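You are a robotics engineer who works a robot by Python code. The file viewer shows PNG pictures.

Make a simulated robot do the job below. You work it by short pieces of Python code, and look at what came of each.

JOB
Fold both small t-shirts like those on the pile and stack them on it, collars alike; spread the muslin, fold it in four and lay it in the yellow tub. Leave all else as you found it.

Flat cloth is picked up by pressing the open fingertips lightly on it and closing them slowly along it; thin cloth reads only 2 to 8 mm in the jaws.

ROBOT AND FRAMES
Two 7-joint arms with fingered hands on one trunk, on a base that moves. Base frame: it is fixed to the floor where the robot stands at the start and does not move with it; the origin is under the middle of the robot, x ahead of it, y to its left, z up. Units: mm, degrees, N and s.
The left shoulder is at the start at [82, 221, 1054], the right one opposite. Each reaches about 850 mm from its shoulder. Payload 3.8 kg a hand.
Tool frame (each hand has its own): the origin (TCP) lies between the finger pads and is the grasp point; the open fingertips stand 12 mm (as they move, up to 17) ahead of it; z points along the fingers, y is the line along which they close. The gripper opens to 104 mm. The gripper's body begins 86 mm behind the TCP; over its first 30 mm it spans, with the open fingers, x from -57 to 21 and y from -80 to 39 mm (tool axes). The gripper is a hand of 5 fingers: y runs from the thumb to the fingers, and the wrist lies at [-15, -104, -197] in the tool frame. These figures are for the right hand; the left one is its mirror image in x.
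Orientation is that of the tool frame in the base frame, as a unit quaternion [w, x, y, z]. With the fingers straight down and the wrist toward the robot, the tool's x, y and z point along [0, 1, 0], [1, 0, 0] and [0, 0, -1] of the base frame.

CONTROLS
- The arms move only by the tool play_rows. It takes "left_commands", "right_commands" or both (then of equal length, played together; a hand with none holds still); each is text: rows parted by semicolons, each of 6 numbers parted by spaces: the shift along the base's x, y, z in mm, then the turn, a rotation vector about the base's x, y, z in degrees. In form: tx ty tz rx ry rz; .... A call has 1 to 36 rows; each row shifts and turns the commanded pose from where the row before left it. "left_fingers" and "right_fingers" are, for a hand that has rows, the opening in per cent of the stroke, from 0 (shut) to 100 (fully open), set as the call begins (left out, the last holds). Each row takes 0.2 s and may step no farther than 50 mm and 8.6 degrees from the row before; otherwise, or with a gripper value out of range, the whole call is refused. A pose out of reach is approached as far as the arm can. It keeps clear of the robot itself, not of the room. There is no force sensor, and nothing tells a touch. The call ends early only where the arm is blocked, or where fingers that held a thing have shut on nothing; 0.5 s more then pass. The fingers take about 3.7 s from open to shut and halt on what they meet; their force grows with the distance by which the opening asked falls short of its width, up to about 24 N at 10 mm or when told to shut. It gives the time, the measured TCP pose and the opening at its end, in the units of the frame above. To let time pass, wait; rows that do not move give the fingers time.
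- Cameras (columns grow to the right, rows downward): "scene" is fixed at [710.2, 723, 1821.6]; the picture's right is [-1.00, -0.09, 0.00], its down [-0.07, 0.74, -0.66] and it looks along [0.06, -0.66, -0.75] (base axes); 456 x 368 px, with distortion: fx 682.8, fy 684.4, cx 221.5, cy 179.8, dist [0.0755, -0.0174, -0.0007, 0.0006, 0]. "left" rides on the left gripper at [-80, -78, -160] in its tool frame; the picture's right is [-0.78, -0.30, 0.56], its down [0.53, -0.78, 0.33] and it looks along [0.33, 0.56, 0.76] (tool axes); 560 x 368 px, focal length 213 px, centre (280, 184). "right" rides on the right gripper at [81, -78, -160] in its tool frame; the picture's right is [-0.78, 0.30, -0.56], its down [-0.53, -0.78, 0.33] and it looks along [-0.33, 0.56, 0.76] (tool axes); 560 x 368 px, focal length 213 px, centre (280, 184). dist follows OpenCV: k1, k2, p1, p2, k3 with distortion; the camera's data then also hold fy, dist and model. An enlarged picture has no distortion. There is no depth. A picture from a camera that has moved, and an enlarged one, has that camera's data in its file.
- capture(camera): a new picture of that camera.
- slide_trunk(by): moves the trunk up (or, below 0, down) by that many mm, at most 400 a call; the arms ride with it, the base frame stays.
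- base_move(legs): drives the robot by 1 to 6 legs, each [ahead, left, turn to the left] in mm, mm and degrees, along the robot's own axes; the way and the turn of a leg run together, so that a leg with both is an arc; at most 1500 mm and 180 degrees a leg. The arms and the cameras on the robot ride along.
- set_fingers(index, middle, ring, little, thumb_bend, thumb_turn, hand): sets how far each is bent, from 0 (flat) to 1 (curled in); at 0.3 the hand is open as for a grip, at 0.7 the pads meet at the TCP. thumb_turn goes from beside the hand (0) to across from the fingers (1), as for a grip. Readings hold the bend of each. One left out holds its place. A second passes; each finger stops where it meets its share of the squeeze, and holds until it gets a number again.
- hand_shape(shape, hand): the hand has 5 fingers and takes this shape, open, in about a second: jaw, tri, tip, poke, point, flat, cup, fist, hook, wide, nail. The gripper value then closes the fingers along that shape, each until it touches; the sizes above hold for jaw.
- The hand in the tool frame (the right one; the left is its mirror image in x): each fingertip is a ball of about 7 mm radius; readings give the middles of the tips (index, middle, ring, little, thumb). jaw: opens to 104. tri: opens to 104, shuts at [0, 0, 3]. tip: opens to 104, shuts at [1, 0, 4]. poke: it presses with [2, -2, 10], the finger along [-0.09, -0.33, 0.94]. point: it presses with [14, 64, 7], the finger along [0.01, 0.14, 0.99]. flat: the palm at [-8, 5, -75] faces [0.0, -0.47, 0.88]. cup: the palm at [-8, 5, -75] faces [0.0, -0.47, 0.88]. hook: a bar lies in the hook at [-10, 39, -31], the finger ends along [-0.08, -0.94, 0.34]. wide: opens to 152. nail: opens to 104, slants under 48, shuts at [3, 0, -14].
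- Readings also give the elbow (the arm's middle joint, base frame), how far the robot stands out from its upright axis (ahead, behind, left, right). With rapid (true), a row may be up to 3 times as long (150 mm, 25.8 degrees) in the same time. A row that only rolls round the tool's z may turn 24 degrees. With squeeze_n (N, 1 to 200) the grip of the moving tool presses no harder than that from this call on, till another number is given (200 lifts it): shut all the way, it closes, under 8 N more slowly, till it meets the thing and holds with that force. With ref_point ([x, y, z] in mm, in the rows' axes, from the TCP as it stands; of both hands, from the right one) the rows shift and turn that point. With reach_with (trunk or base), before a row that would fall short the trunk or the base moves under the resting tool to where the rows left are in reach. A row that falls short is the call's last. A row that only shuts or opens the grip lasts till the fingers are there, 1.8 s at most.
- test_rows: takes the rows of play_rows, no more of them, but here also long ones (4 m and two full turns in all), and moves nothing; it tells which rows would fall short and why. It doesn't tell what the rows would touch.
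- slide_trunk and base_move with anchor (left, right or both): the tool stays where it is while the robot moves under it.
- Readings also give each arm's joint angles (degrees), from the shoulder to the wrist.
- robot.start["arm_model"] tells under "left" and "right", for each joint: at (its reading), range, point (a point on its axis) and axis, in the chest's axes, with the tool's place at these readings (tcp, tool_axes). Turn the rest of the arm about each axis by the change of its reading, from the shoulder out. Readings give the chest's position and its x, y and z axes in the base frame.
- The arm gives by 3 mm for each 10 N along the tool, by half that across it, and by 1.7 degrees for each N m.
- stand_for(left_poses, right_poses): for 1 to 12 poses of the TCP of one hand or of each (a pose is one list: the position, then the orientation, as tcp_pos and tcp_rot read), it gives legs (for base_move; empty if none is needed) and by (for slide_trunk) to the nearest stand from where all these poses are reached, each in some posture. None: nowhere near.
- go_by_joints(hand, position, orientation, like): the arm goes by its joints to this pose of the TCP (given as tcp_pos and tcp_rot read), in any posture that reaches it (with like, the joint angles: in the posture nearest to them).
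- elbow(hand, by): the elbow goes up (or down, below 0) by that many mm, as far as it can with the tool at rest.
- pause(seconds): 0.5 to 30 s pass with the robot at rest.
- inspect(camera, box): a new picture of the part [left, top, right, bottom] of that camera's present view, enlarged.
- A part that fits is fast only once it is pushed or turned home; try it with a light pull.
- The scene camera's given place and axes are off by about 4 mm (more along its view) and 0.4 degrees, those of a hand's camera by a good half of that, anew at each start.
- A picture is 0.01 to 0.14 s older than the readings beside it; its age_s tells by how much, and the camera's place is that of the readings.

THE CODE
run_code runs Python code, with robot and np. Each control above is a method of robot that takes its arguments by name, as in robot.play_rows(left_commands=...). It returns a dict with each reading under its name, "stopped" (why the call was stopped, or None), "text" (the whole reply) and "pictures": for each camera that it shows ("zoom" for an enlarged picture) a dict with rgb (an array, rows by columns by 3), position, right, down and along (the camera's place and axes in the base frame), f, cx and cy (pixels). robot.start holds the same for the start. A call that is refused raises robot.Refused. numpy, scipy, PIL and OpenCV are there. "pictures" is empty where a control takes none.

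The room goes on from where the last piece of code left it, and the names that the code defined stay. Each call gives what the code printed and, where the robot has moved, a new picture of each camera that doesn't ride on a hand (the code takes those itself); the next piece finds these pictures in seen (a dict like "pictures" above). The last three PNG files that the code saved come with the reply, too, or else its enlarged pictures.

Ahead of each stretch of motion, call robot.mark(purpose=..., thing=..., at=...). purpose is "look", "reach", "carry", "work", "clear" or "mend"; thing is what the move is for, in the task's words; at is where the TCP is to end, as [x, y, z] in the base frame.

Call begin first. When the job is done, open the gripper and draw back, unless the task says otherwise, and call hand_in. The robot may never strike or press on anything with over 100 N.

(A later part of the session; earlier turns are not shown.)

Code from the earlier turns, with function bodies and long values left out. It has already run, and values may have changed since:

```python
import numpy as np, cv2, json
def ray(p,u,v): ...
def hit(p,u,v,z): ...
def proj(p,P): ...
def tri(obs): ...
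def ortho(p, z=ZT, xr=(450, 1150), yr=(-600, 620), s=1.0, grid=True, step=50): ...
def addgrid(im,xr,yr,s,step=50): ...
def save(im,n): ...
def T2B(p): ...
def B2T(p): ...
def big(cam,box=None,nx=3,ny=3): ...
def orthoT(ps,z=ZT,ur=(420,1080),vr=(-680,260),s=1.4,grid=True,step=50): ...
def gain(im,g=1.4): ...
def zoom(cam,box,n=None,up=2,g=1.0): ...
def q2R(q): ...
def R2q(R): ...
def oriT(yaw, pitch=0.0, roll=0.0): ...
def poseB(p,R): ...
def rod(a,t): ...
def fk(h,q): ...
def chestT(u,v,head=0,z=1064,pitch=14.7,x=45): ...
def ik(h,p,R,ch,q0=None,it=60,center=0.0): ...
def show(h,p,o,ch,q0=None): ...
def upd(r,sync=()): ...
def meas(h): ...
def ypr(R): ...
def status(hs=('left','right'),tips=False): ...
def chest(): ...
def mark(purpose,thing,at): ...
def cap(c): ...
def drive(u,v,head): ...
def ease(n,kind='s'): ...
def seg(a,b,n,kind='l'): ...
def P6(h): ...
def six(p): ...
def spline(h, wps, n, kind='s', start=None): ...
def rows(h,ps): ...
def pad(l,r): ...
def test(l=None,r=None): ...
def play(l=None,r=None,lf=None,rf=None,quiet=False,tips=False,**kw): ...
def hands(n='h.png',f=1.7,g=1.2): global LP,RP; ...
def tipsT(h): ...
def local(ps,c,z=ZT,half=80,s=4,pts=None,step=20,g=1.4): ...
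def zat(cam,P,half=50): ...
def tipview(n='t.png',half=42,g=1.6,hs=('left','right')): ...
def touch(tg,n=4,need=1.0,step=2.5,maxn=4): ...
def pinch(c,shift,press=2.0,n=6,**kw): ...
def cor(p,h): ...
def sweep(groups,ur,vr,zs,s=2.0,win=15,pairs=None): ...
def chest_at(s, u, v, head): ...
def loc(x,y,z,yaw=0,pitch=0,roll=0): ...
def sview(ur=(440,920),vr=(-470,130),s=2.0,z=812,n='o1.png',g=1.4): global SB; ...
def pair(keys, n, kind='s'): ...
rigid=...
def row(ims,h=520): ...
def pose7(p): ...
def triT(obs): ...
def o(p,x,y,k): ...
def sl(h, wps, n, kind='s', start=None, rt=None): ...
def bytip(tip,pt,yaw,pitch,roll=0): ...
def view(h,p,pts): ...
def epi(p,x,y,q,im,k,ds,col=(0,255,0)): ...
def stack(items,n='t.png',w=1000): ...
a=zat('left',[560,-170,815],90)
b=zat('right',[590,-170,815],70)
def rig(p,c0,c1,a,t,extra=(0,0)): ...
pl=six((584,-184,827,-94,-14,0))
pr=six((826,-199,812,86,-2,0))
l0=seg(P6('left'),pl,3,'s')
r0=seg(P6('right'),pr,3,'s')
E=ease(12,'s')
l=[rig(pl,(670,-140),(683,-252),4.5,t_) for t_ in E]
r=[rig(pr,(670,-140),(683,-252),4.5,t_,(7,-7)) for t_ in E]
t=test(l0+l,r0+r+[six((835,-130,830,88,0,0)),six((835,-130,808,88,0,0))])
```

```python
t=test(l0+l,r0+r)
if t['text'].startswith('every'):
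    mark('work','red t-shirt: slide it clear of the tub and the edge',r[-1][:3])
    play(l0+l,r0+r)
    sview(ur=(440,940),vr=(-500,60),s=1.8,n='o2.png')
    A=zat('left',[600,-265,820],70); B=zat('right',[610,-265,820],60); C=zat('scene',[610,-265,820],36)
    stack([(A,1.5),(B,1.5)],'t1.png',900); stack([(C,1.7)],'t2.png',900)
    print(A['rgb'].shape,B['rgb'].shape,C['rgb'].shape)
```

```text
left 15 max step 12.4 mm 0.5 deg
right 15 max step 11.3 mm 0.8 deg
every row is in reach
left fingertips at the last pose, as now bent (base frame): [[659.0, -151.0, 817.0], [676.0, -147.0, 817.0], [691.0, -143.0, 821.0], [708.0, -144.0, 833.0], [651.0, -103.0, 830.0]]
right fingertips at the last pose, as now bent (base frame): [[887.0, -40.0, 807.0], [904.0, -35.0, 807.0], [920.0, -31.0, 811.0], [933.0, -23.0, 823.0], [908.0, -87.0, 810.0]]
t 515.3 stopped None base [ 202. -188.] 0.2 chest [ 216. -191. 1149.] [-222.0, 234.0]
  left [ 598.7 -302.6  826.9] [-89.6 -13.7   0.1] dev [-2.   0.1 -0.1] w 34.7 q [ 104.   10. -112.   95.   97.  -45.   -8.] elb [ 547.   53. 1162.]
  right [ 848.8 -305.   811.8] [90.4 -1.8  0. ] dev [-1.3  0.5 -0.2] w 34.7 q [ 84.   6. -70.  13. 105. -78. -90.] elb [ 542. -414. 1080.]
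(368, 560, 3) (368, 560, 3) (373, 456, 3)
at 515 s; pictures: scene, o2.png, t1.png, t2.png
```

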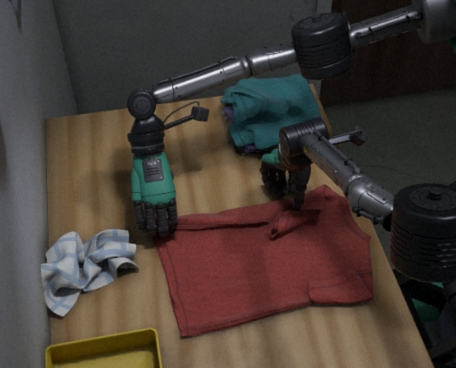

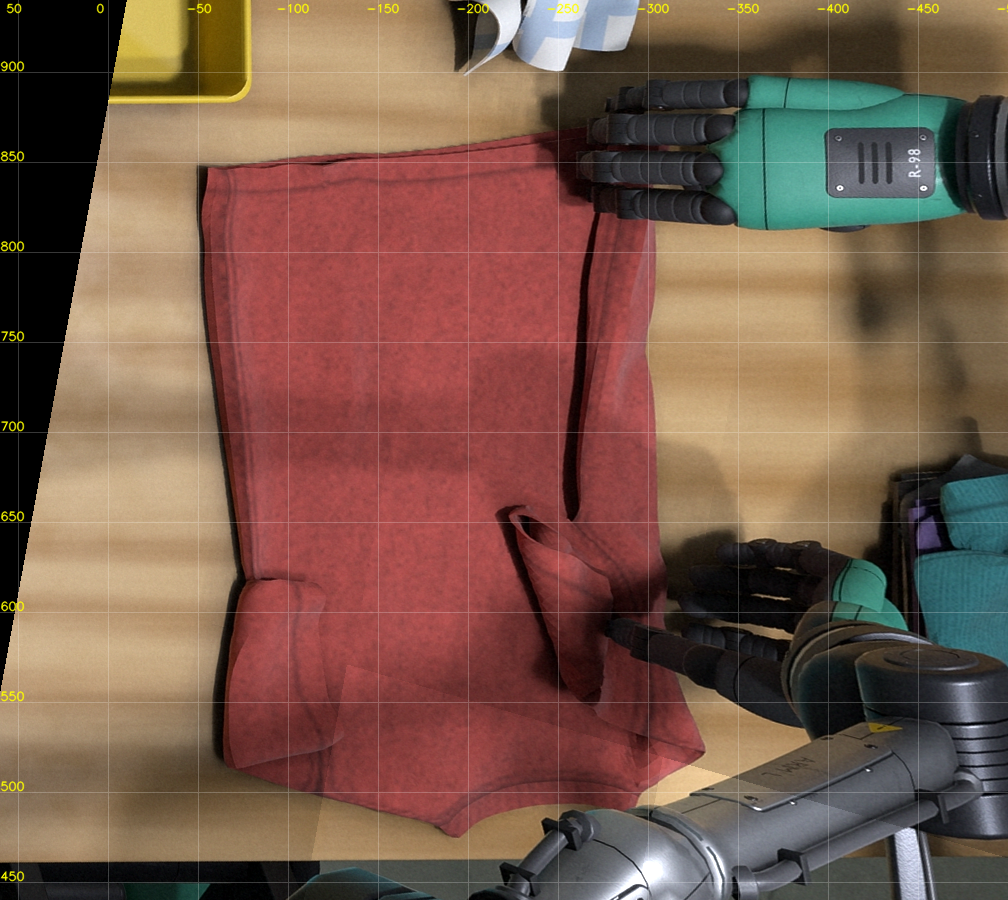

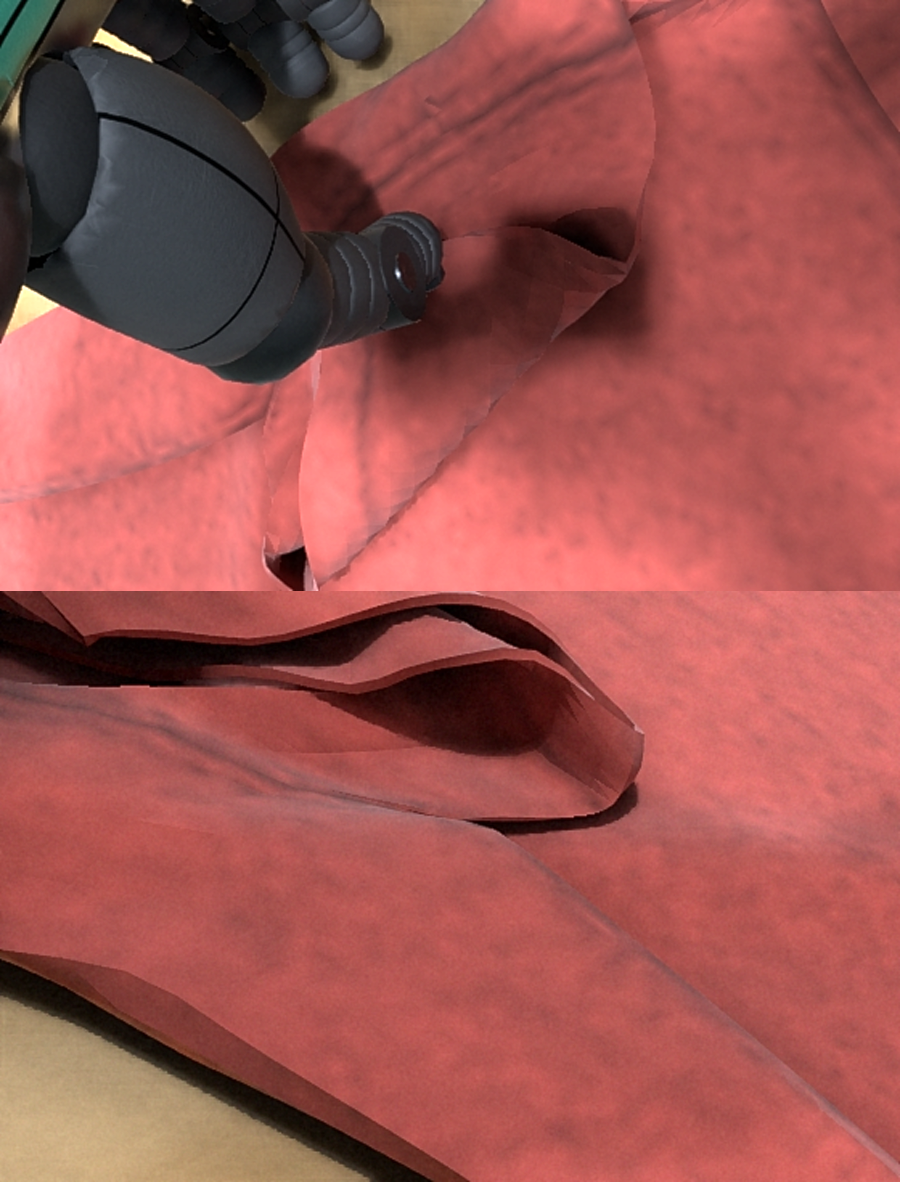

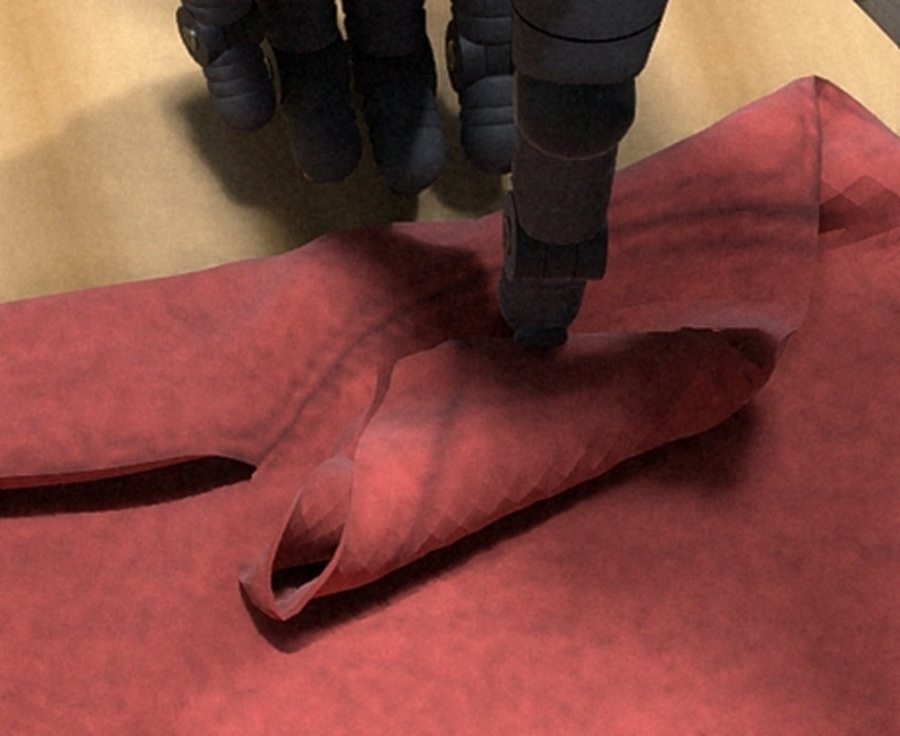

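```python
B=zat('right',[830,-285,812],60); C=zat('scene',[820,-280,815],36); A=zat('left',[780,-285,812],60)
stack([(B,1.5),(A,1.5)],'t1.png',900); stack([(C,1.7)],'t2.png',900)
hands('h.png')
print(tipsT('right').round(), tipsT('left').round())
```

```text
[[ 843. -280.  807.]
 [ 859. -279.  807.]
 [ 876. -280.  811.]
 [ 892. -276.  823.]
 [ 849. -331.  810.]] [[ 593. -326.  817.]
 [ 610. -325.  817.]
 [ 627. -327.  821.]
 [ 642. -332.  833.]
 [ 599. -277.  830.]]
at 515 s; pictures: t1.png, t2.png, h.png
```

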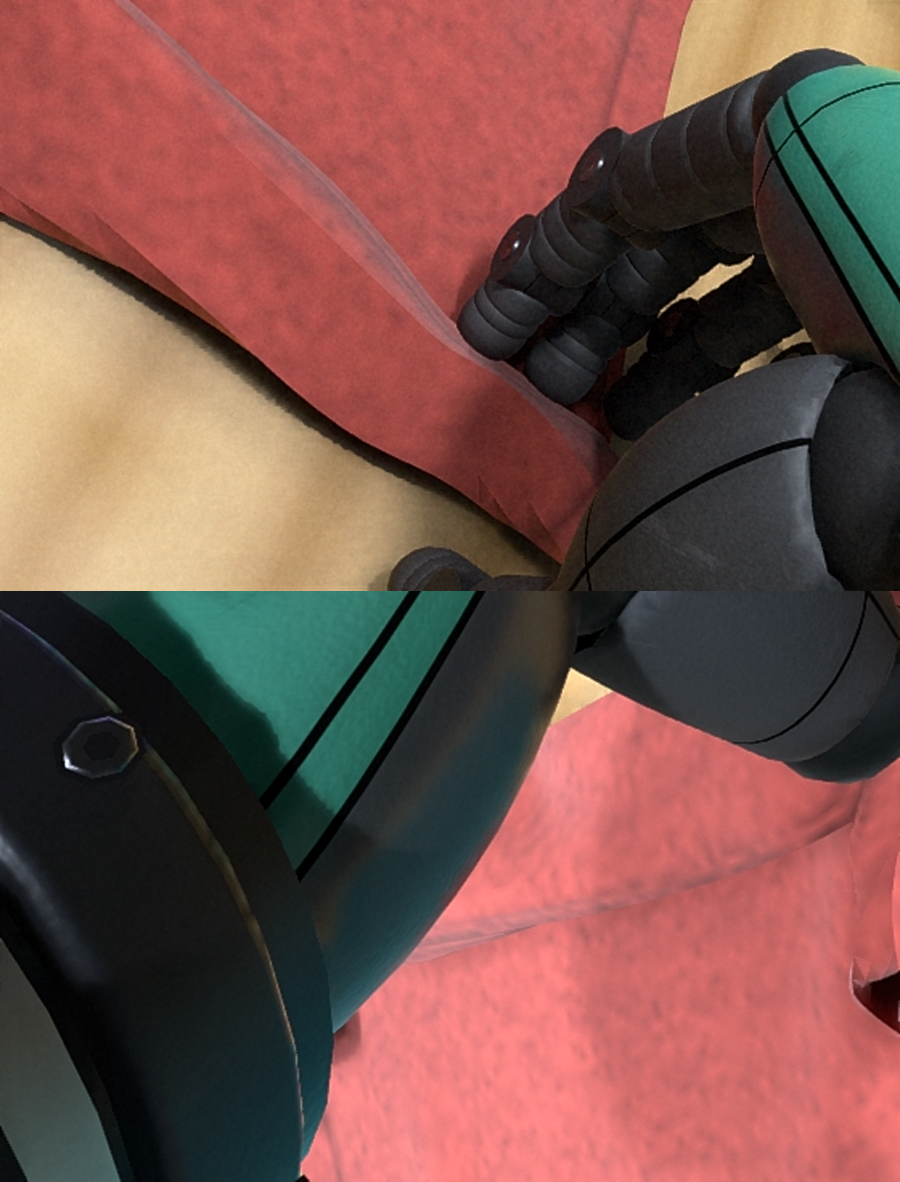

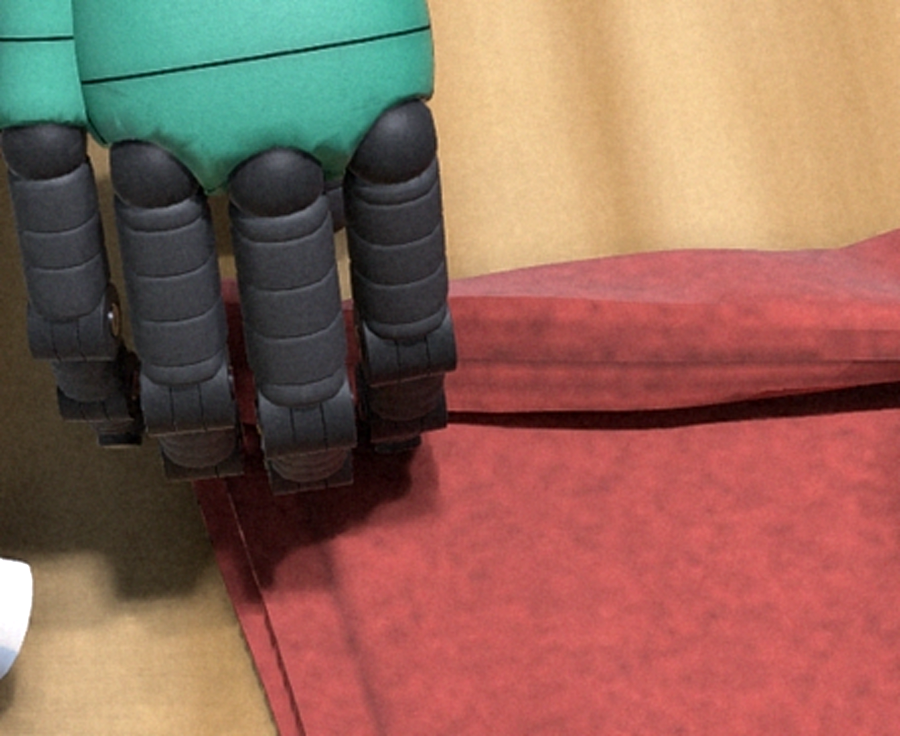

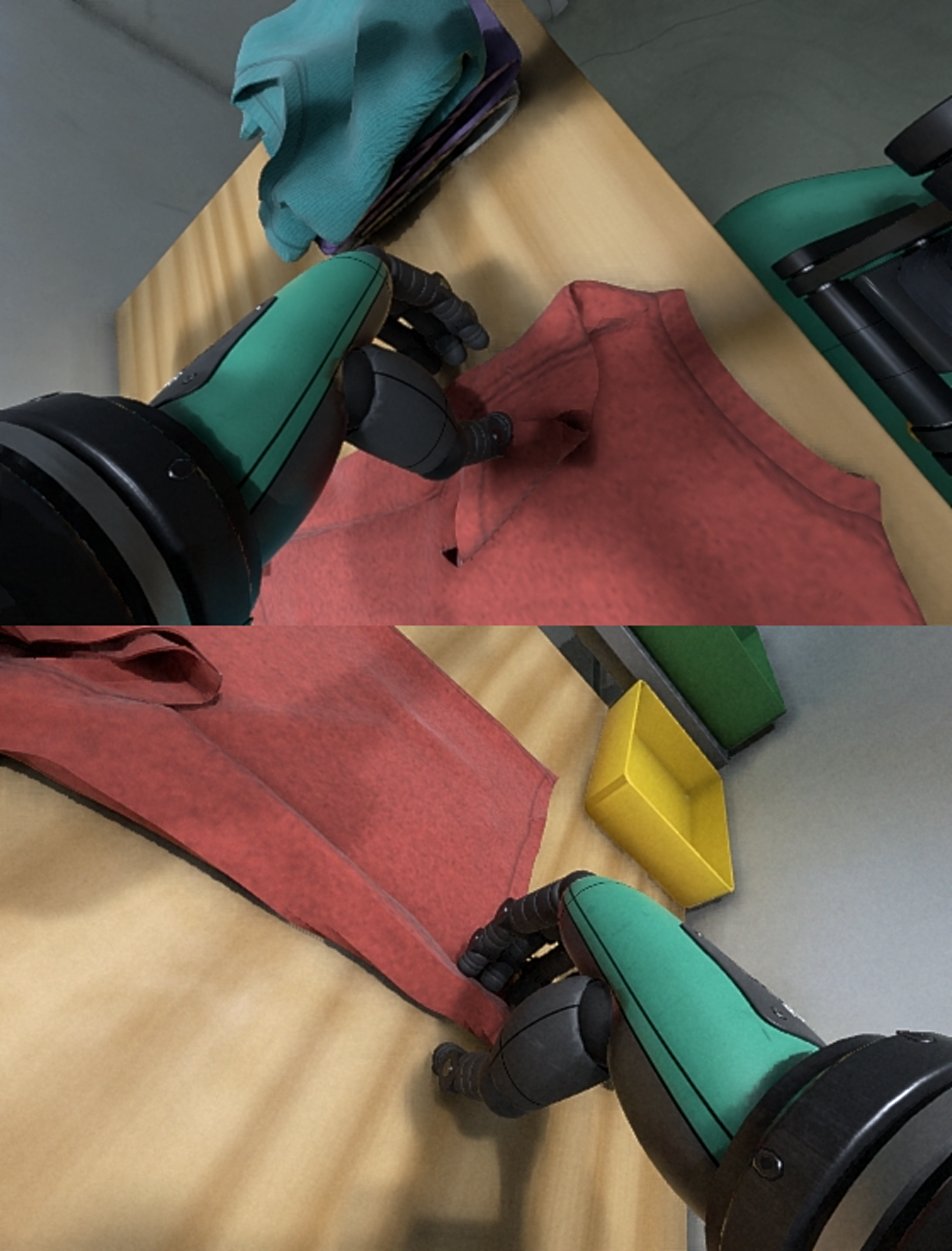

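```python
r=seg(P6('right'),(848,-289,811.5,90,-2,0),8)+[six((848,-289,811.5,90,-2,0))]*4
l=spline('left',[(606,-300,837,-85,-14,0),(611,-284,838,-80,-14,0),(596,-232,838,-80,-14,0),(580,-178,834,-80,-14,0)],12)
t=test(l,r)
if t['text'].startswith('every'):
    mark('mend','red t-shirt: right flap and cuff',[848,-289,811.5])
    play(l,r,rf=0,tips=True)
    B=zat('right',[830,-280,812],55); A=zat('left',[585,-225,815],80); stack([(B,1.5),(A,1.5)],'t1.png',900)
    sview(ur=(440,940),vr=(-500,60),s=1.8,n='o2.png')
```

```text
left 12 max step 17.8 mm 3.1 deg
right 12 max step 2.1 mm 0.1 deg
every row is in reach
left fingertips at the last pose, as now bent (base frame): [[609.0, -37.0, 824.0], [624.0, -29.0, 824.0], [640.0, -24.0, 828.0], [656.0, -21.0, 840.0], [593.0, 10.0, 837.0]]
right fingertips at the last pose, as now bent (base frame): [[881.0, -25.0, 807.0], [897.0, -21.0, 807.0], [914.0, -16.0, 811.0], [927.0, -8.0, 823.0], [901.0, -72.0, 809.0]]
t 518.2 stopped None base [ 202. -188.] 0.2 chest [ 216. -191. 1149.] [-222.0, 234.0]
  left [ 578.5 -177.2  834.3] [-80.3 -13.8  -0.1] dev [-1.5  0.8  0.3] w 34.7 q [ 112.   33. -120.  118.   89.  -42.    1.] elb [ 510.  169. 1189.]
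    tips [[-6.1, 25.1, 4.2], [10.6, 24.2, 4.1], [27.9, 24.9, 0.2], [43.2, 27.8, -13.3], [0.2, -25.8, 3.0]] [0.56, 0.57, 0.57, 0.57, 0.57, 1.0]
  right [ 846.8 -288.7  811.8] [90.  -1.8  0. ] dev [-1.2  0.3  0.3] w 0.0 q [ 82.   8. -70.  20. 104. -76. -86.] elb [ 540. -424. 1073.]
    tips [[7.7, 2.1, 3.5], [-11.9, -0.2, 3.1], [-27.8, 0.2, -0.4], [-42.9, 2.1, -12.0], [0.5, -10.2, 4.2]] [0.7, 0.71, 0.72, 0.72, 0.7, 1.0]
at 518 s; pictures: scene, t1.png, o2.png
```

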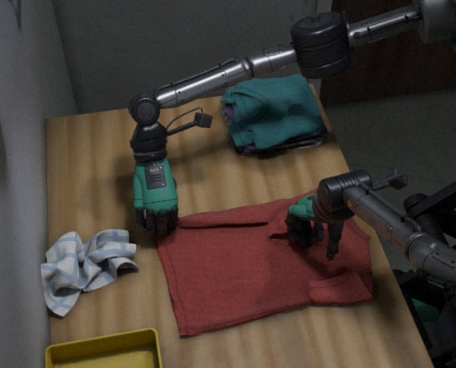

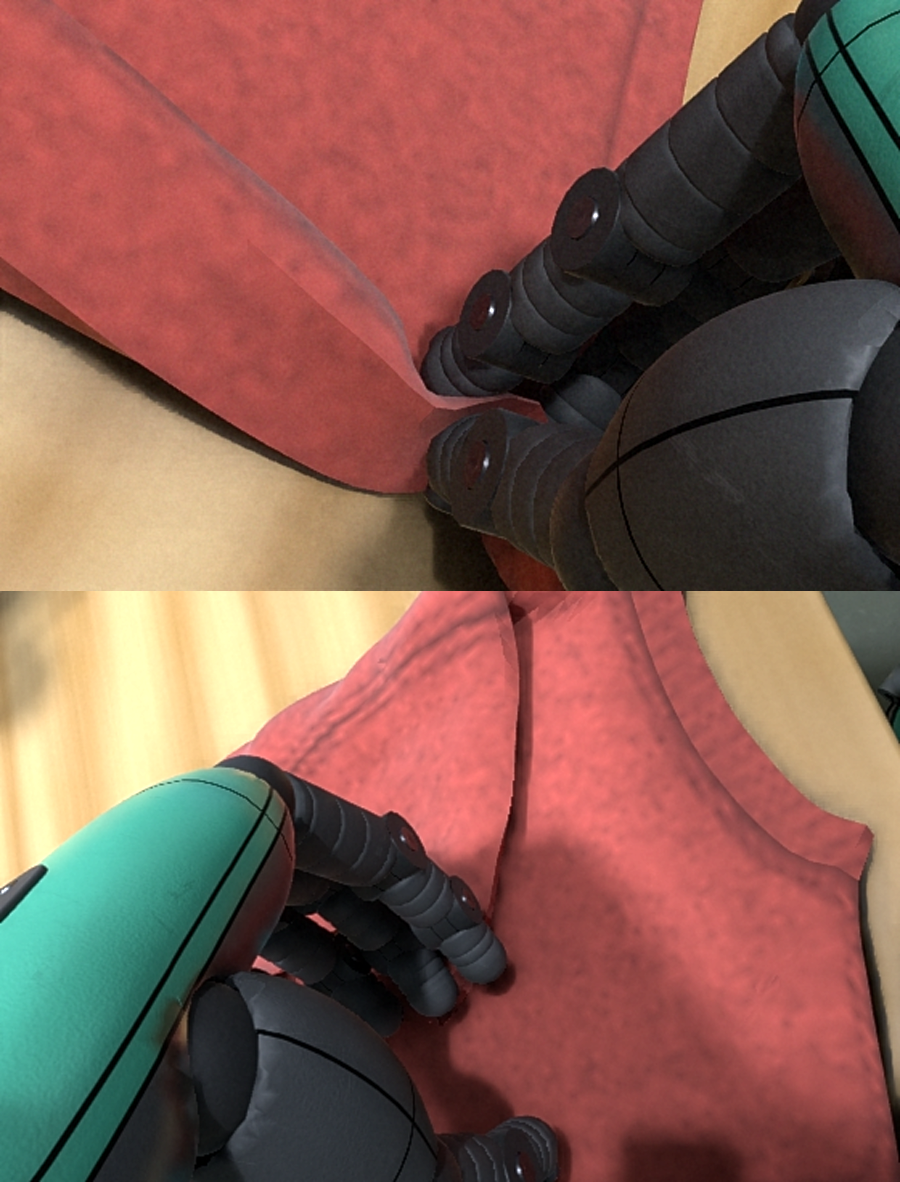

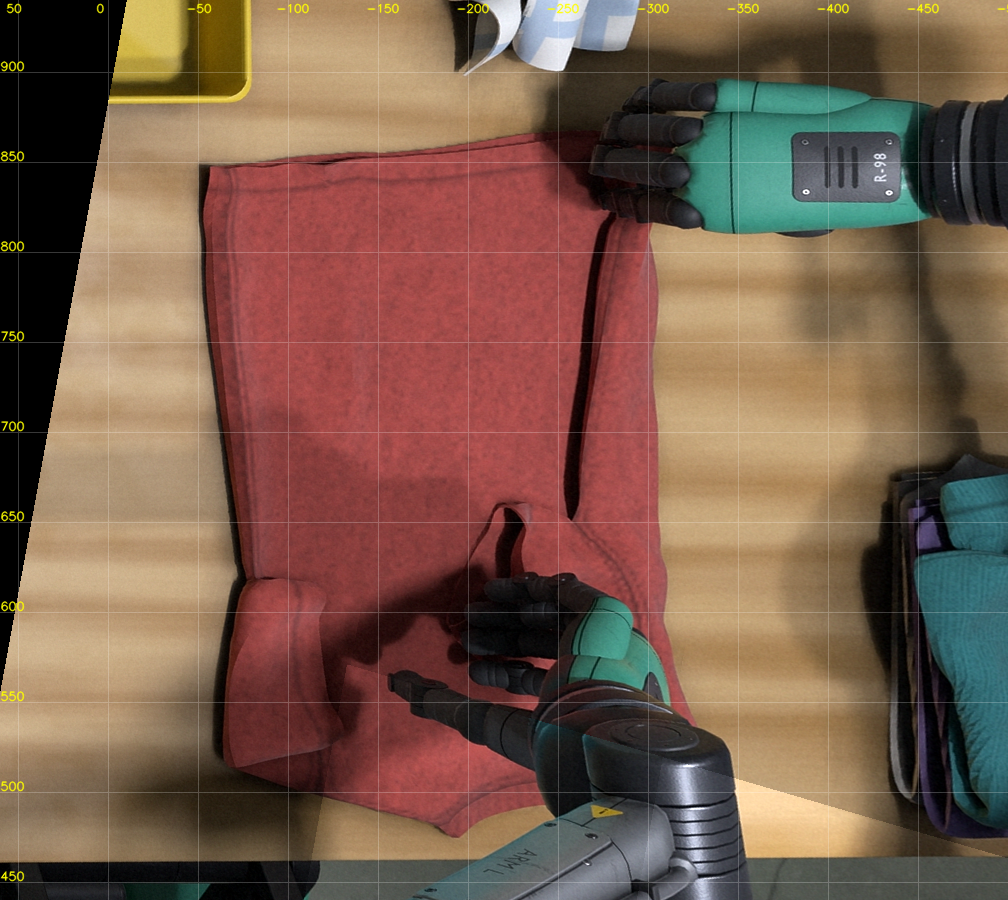

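```python
r=spline('right',[(847,-283,822,89,0,0),(845,-268,828,88,2,0),(843,-252,821,87,3,0)],8)
l=seg(P6('left'),(570,-135,830,-80,-14,0),8,'s')
t=test(l,r)
if t['text'].startswith('every'):
    play(l,r)
    B=zat('right',[800,-260,812],75); A=zat('right',[590,-200,815],60); stack([(B,1.5),(A,1.5)],'t1.png',900)
    sview(ur=(440,940),vr=(-500,60),s=1.8,n='o2.png')
```

```text
left 8 max step 6.8 mm 0.0 deg
right 8 max step 7.6 mm 1.1 deg
every row is in reach
left fingertips at the last pose, as now bent (base frame): [[588.0, 2.0, 820.0], [603.0, 10.0, 820.0], [618.0, 15.0, 824.0], [635.0, 17.0, 836.0], [572.0, 49.0, 833.0]]
right fingertips at the last pose, as now bent (base frame): [[871.0, -13.0, 817.0], [891.0, -10.0, 817.0], [906.0, -7.0, 821.0], [920.0, -2.0, 833.0], [880.0, -23.0, 816.0]]
t 520.1 stopped None base [ 202. -188.] 0.2 chest [ 216. -191. 1150.] [-222.0, 234.0]
  left [ 568.6 -134.3  830.3] [-80.3 -13.8  -0.1] dev [-1.4  0.7  0.3] w 34.7 q [ 114.   41. -124.  123.   88.  -41.   -2.] elb [ 486.  205. 1190.]
  right [ 841.8 -252.1  820.8] [87.   3.1 -0.2] dev [-1.2 -0.1 -0.2] w 0.0 q [ 80.  13. -72.  34. 108. -70. -77.] elb [ 535. -450. 1063.]
at 520 s; pictures: scene, t1.png, o2.png
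```

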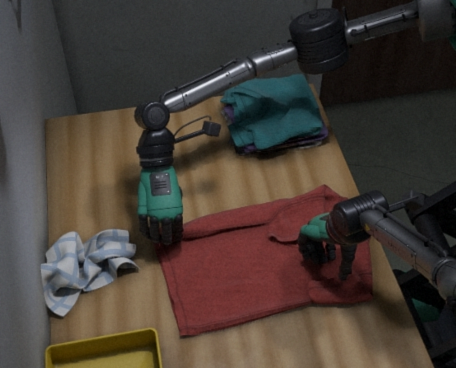

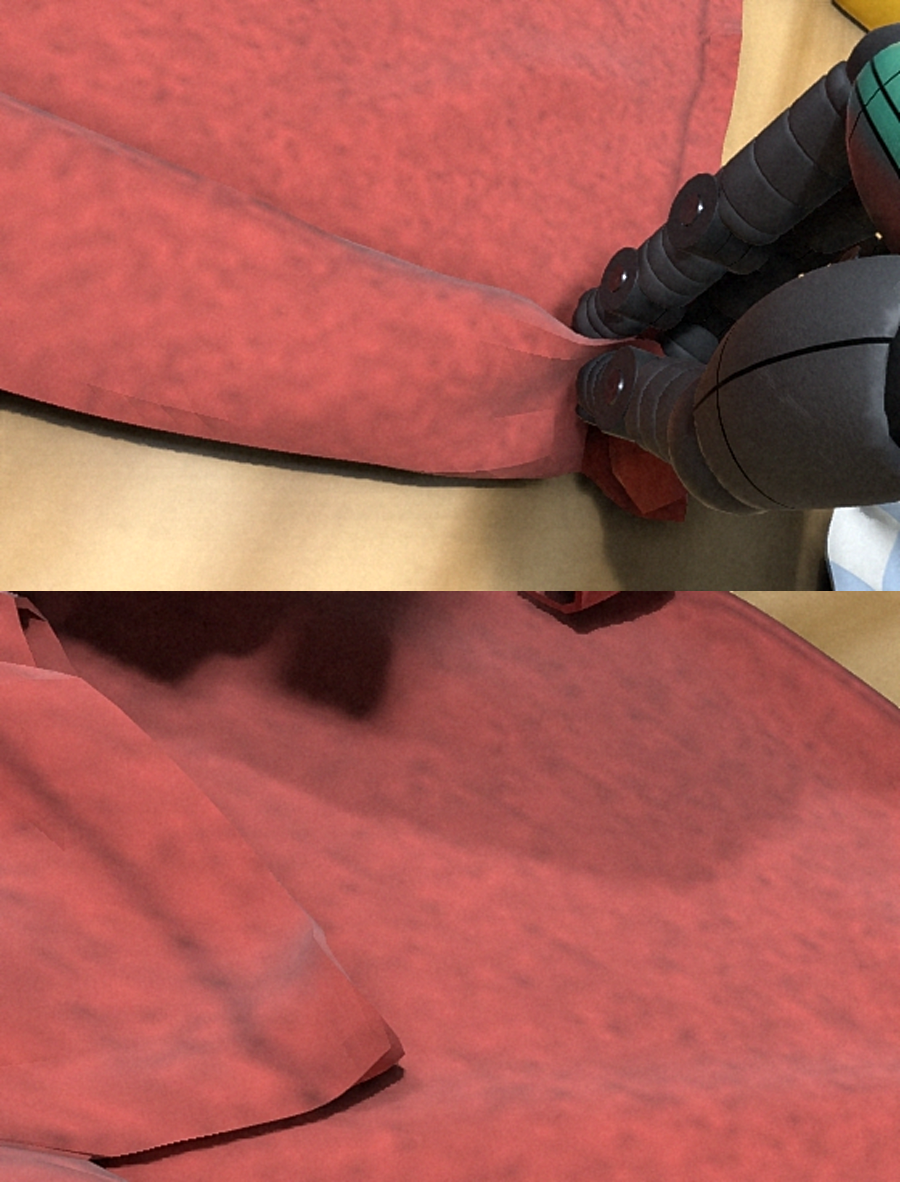

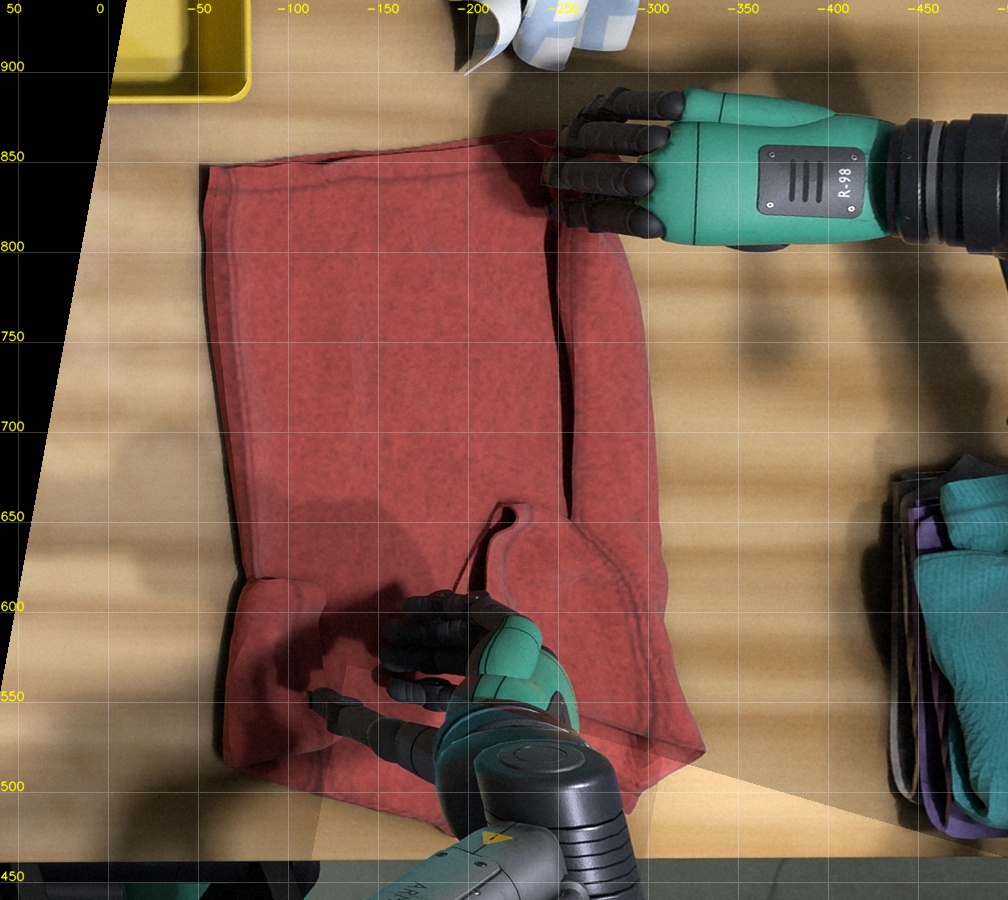

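```python
r=seg(P6('right'),(840,-242,819,87,3,0),7,'s')
l=spline('left',[(564,-120,827.5,-84,-14,0),(561,-80,828,-86,-14,0)],7)
mark('work','red t-shirt: turn the left sleeve out',[556,35,826])
play(l,r)
B=zat('right',[570,-100,815],55); A=zat('left',[565,-95,815],70); stack([(B,1.5),(A,1.5)],'t1.png',900)
sview(ur=(440,940),vr=(-500,60),s=1.8,n='o2.png')
```

```text
t 521.9 stopped None base [ 202. -188.] 0.2 chest [ 216. -191. 1149.] [-222.0, 234.0]
  left [559.1 -79.2 827.7] [-86.1 -13.6   0.2] dev [-1.9  0.8 -0.3] w 34.7 q [ 112.   54. -124.  126.   92.  -45.  -20.] elb [ 444.  252. 1174.]
  right [ 838.9 -241.5  819.2] [87.   3.2 -0.4] dev [-1.1  0.5  0.2] w 0.0 q [ 80.  13. -72.  36. 107. -69. -76.] elb [ 535. -449. 1060.]
at 522 s; pictures: scene, t1.png, o2.png
```

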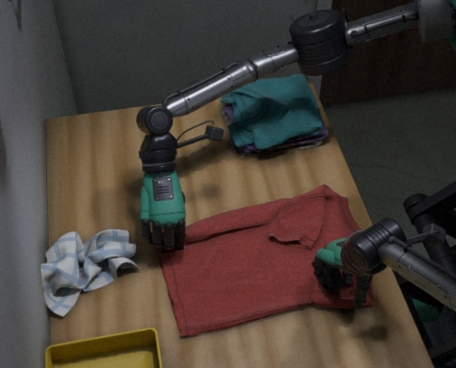

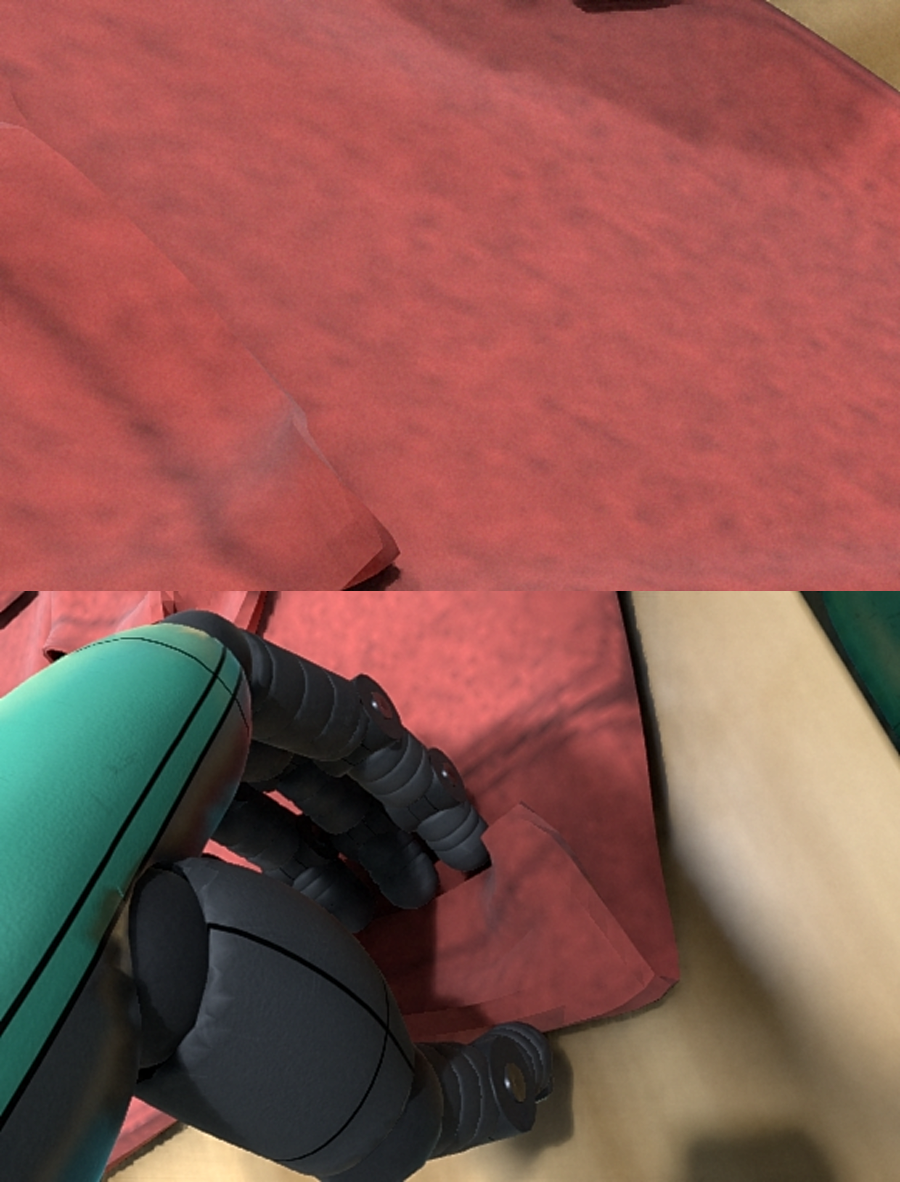

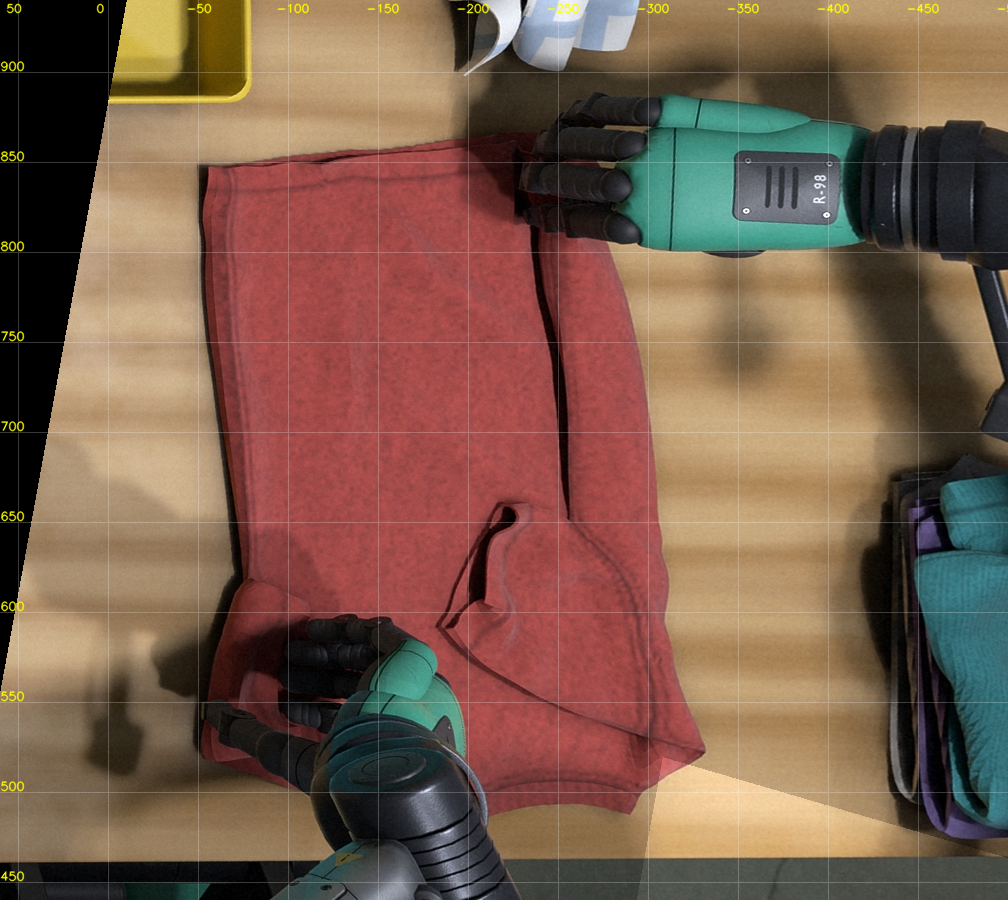

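```python
l=spline('left',[(555,-30,827,-86,-14,0),(549,32,825,-86,-14,0)],9)
r=seg(P6('right'),(840,-238,821,87,4,0),4)+seg((840,-238,821,87,4,0),(834,-225,846,84,4,0),5,'s')
play(l,r,rf=34)
hands('h.png')
sview(ur=(440,940),vr=(-460,100),s=1.8,n='o2.png')
```

```text
t 524.2 stopped None base [ 202. -188.] 0.2 chest [ 216. -191. 1149.] [-222.0, 234.0]
  left [547.1  32.6 825. ] [-86.1 -13.9   0.1] dev [-1.9  0.6 -0. ] w 34.7 q [ 110.   78. -122.  128.   95.  -54.  -42.] elb [ 340.  311. 1145.]
  right [ 832.4 -223.8  845.9] [84.2  4.  -0. ] dev [-1.6  1.2 -0.1] w 35.0 q [ 80.  16. -72.  46. 106. -67. -66.] elb [ 532. -469. 1063.]
at 524 s; pictures: scene, h.png, o2.png
```

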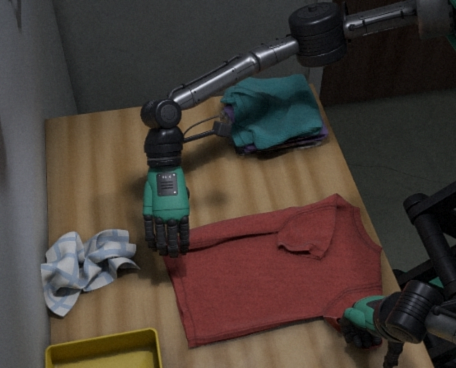

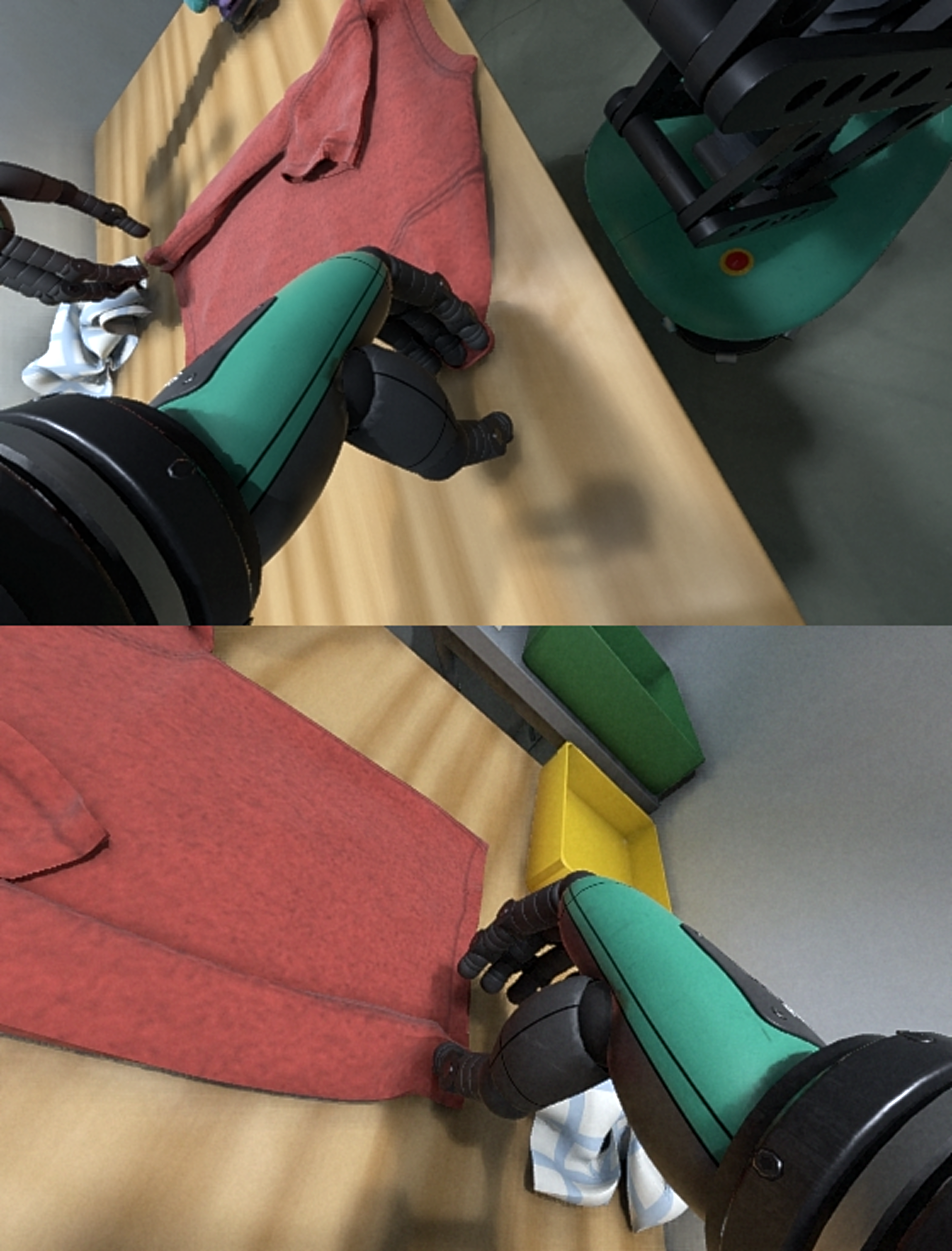

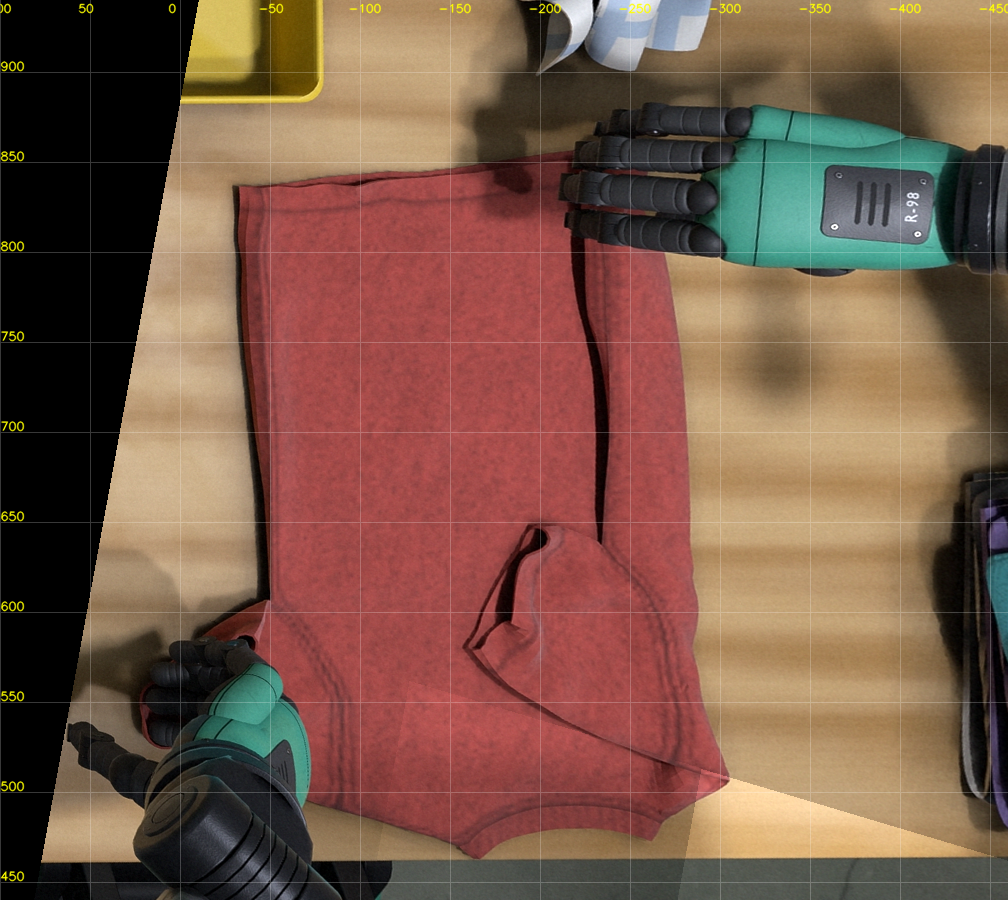

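```python
A=zat('left',[555,0,812],55); C=zat('scene',[560,-10,812],32); B=zat('right',[600,-40,812],45)
stack([(A,1.6)],'t1.png',1000); stack([(C,1.8),(B,1.6)],'t2.png',900)
print(tipsT('left').round())
```

```text
[[543.   9. 815.]
 [559.  11. 815.]
 [577.  10. 819.]
 [592.   5. 831.]
 [546.  58. 828.]]
at 524 s; pictures: t1.png, t2.png
```

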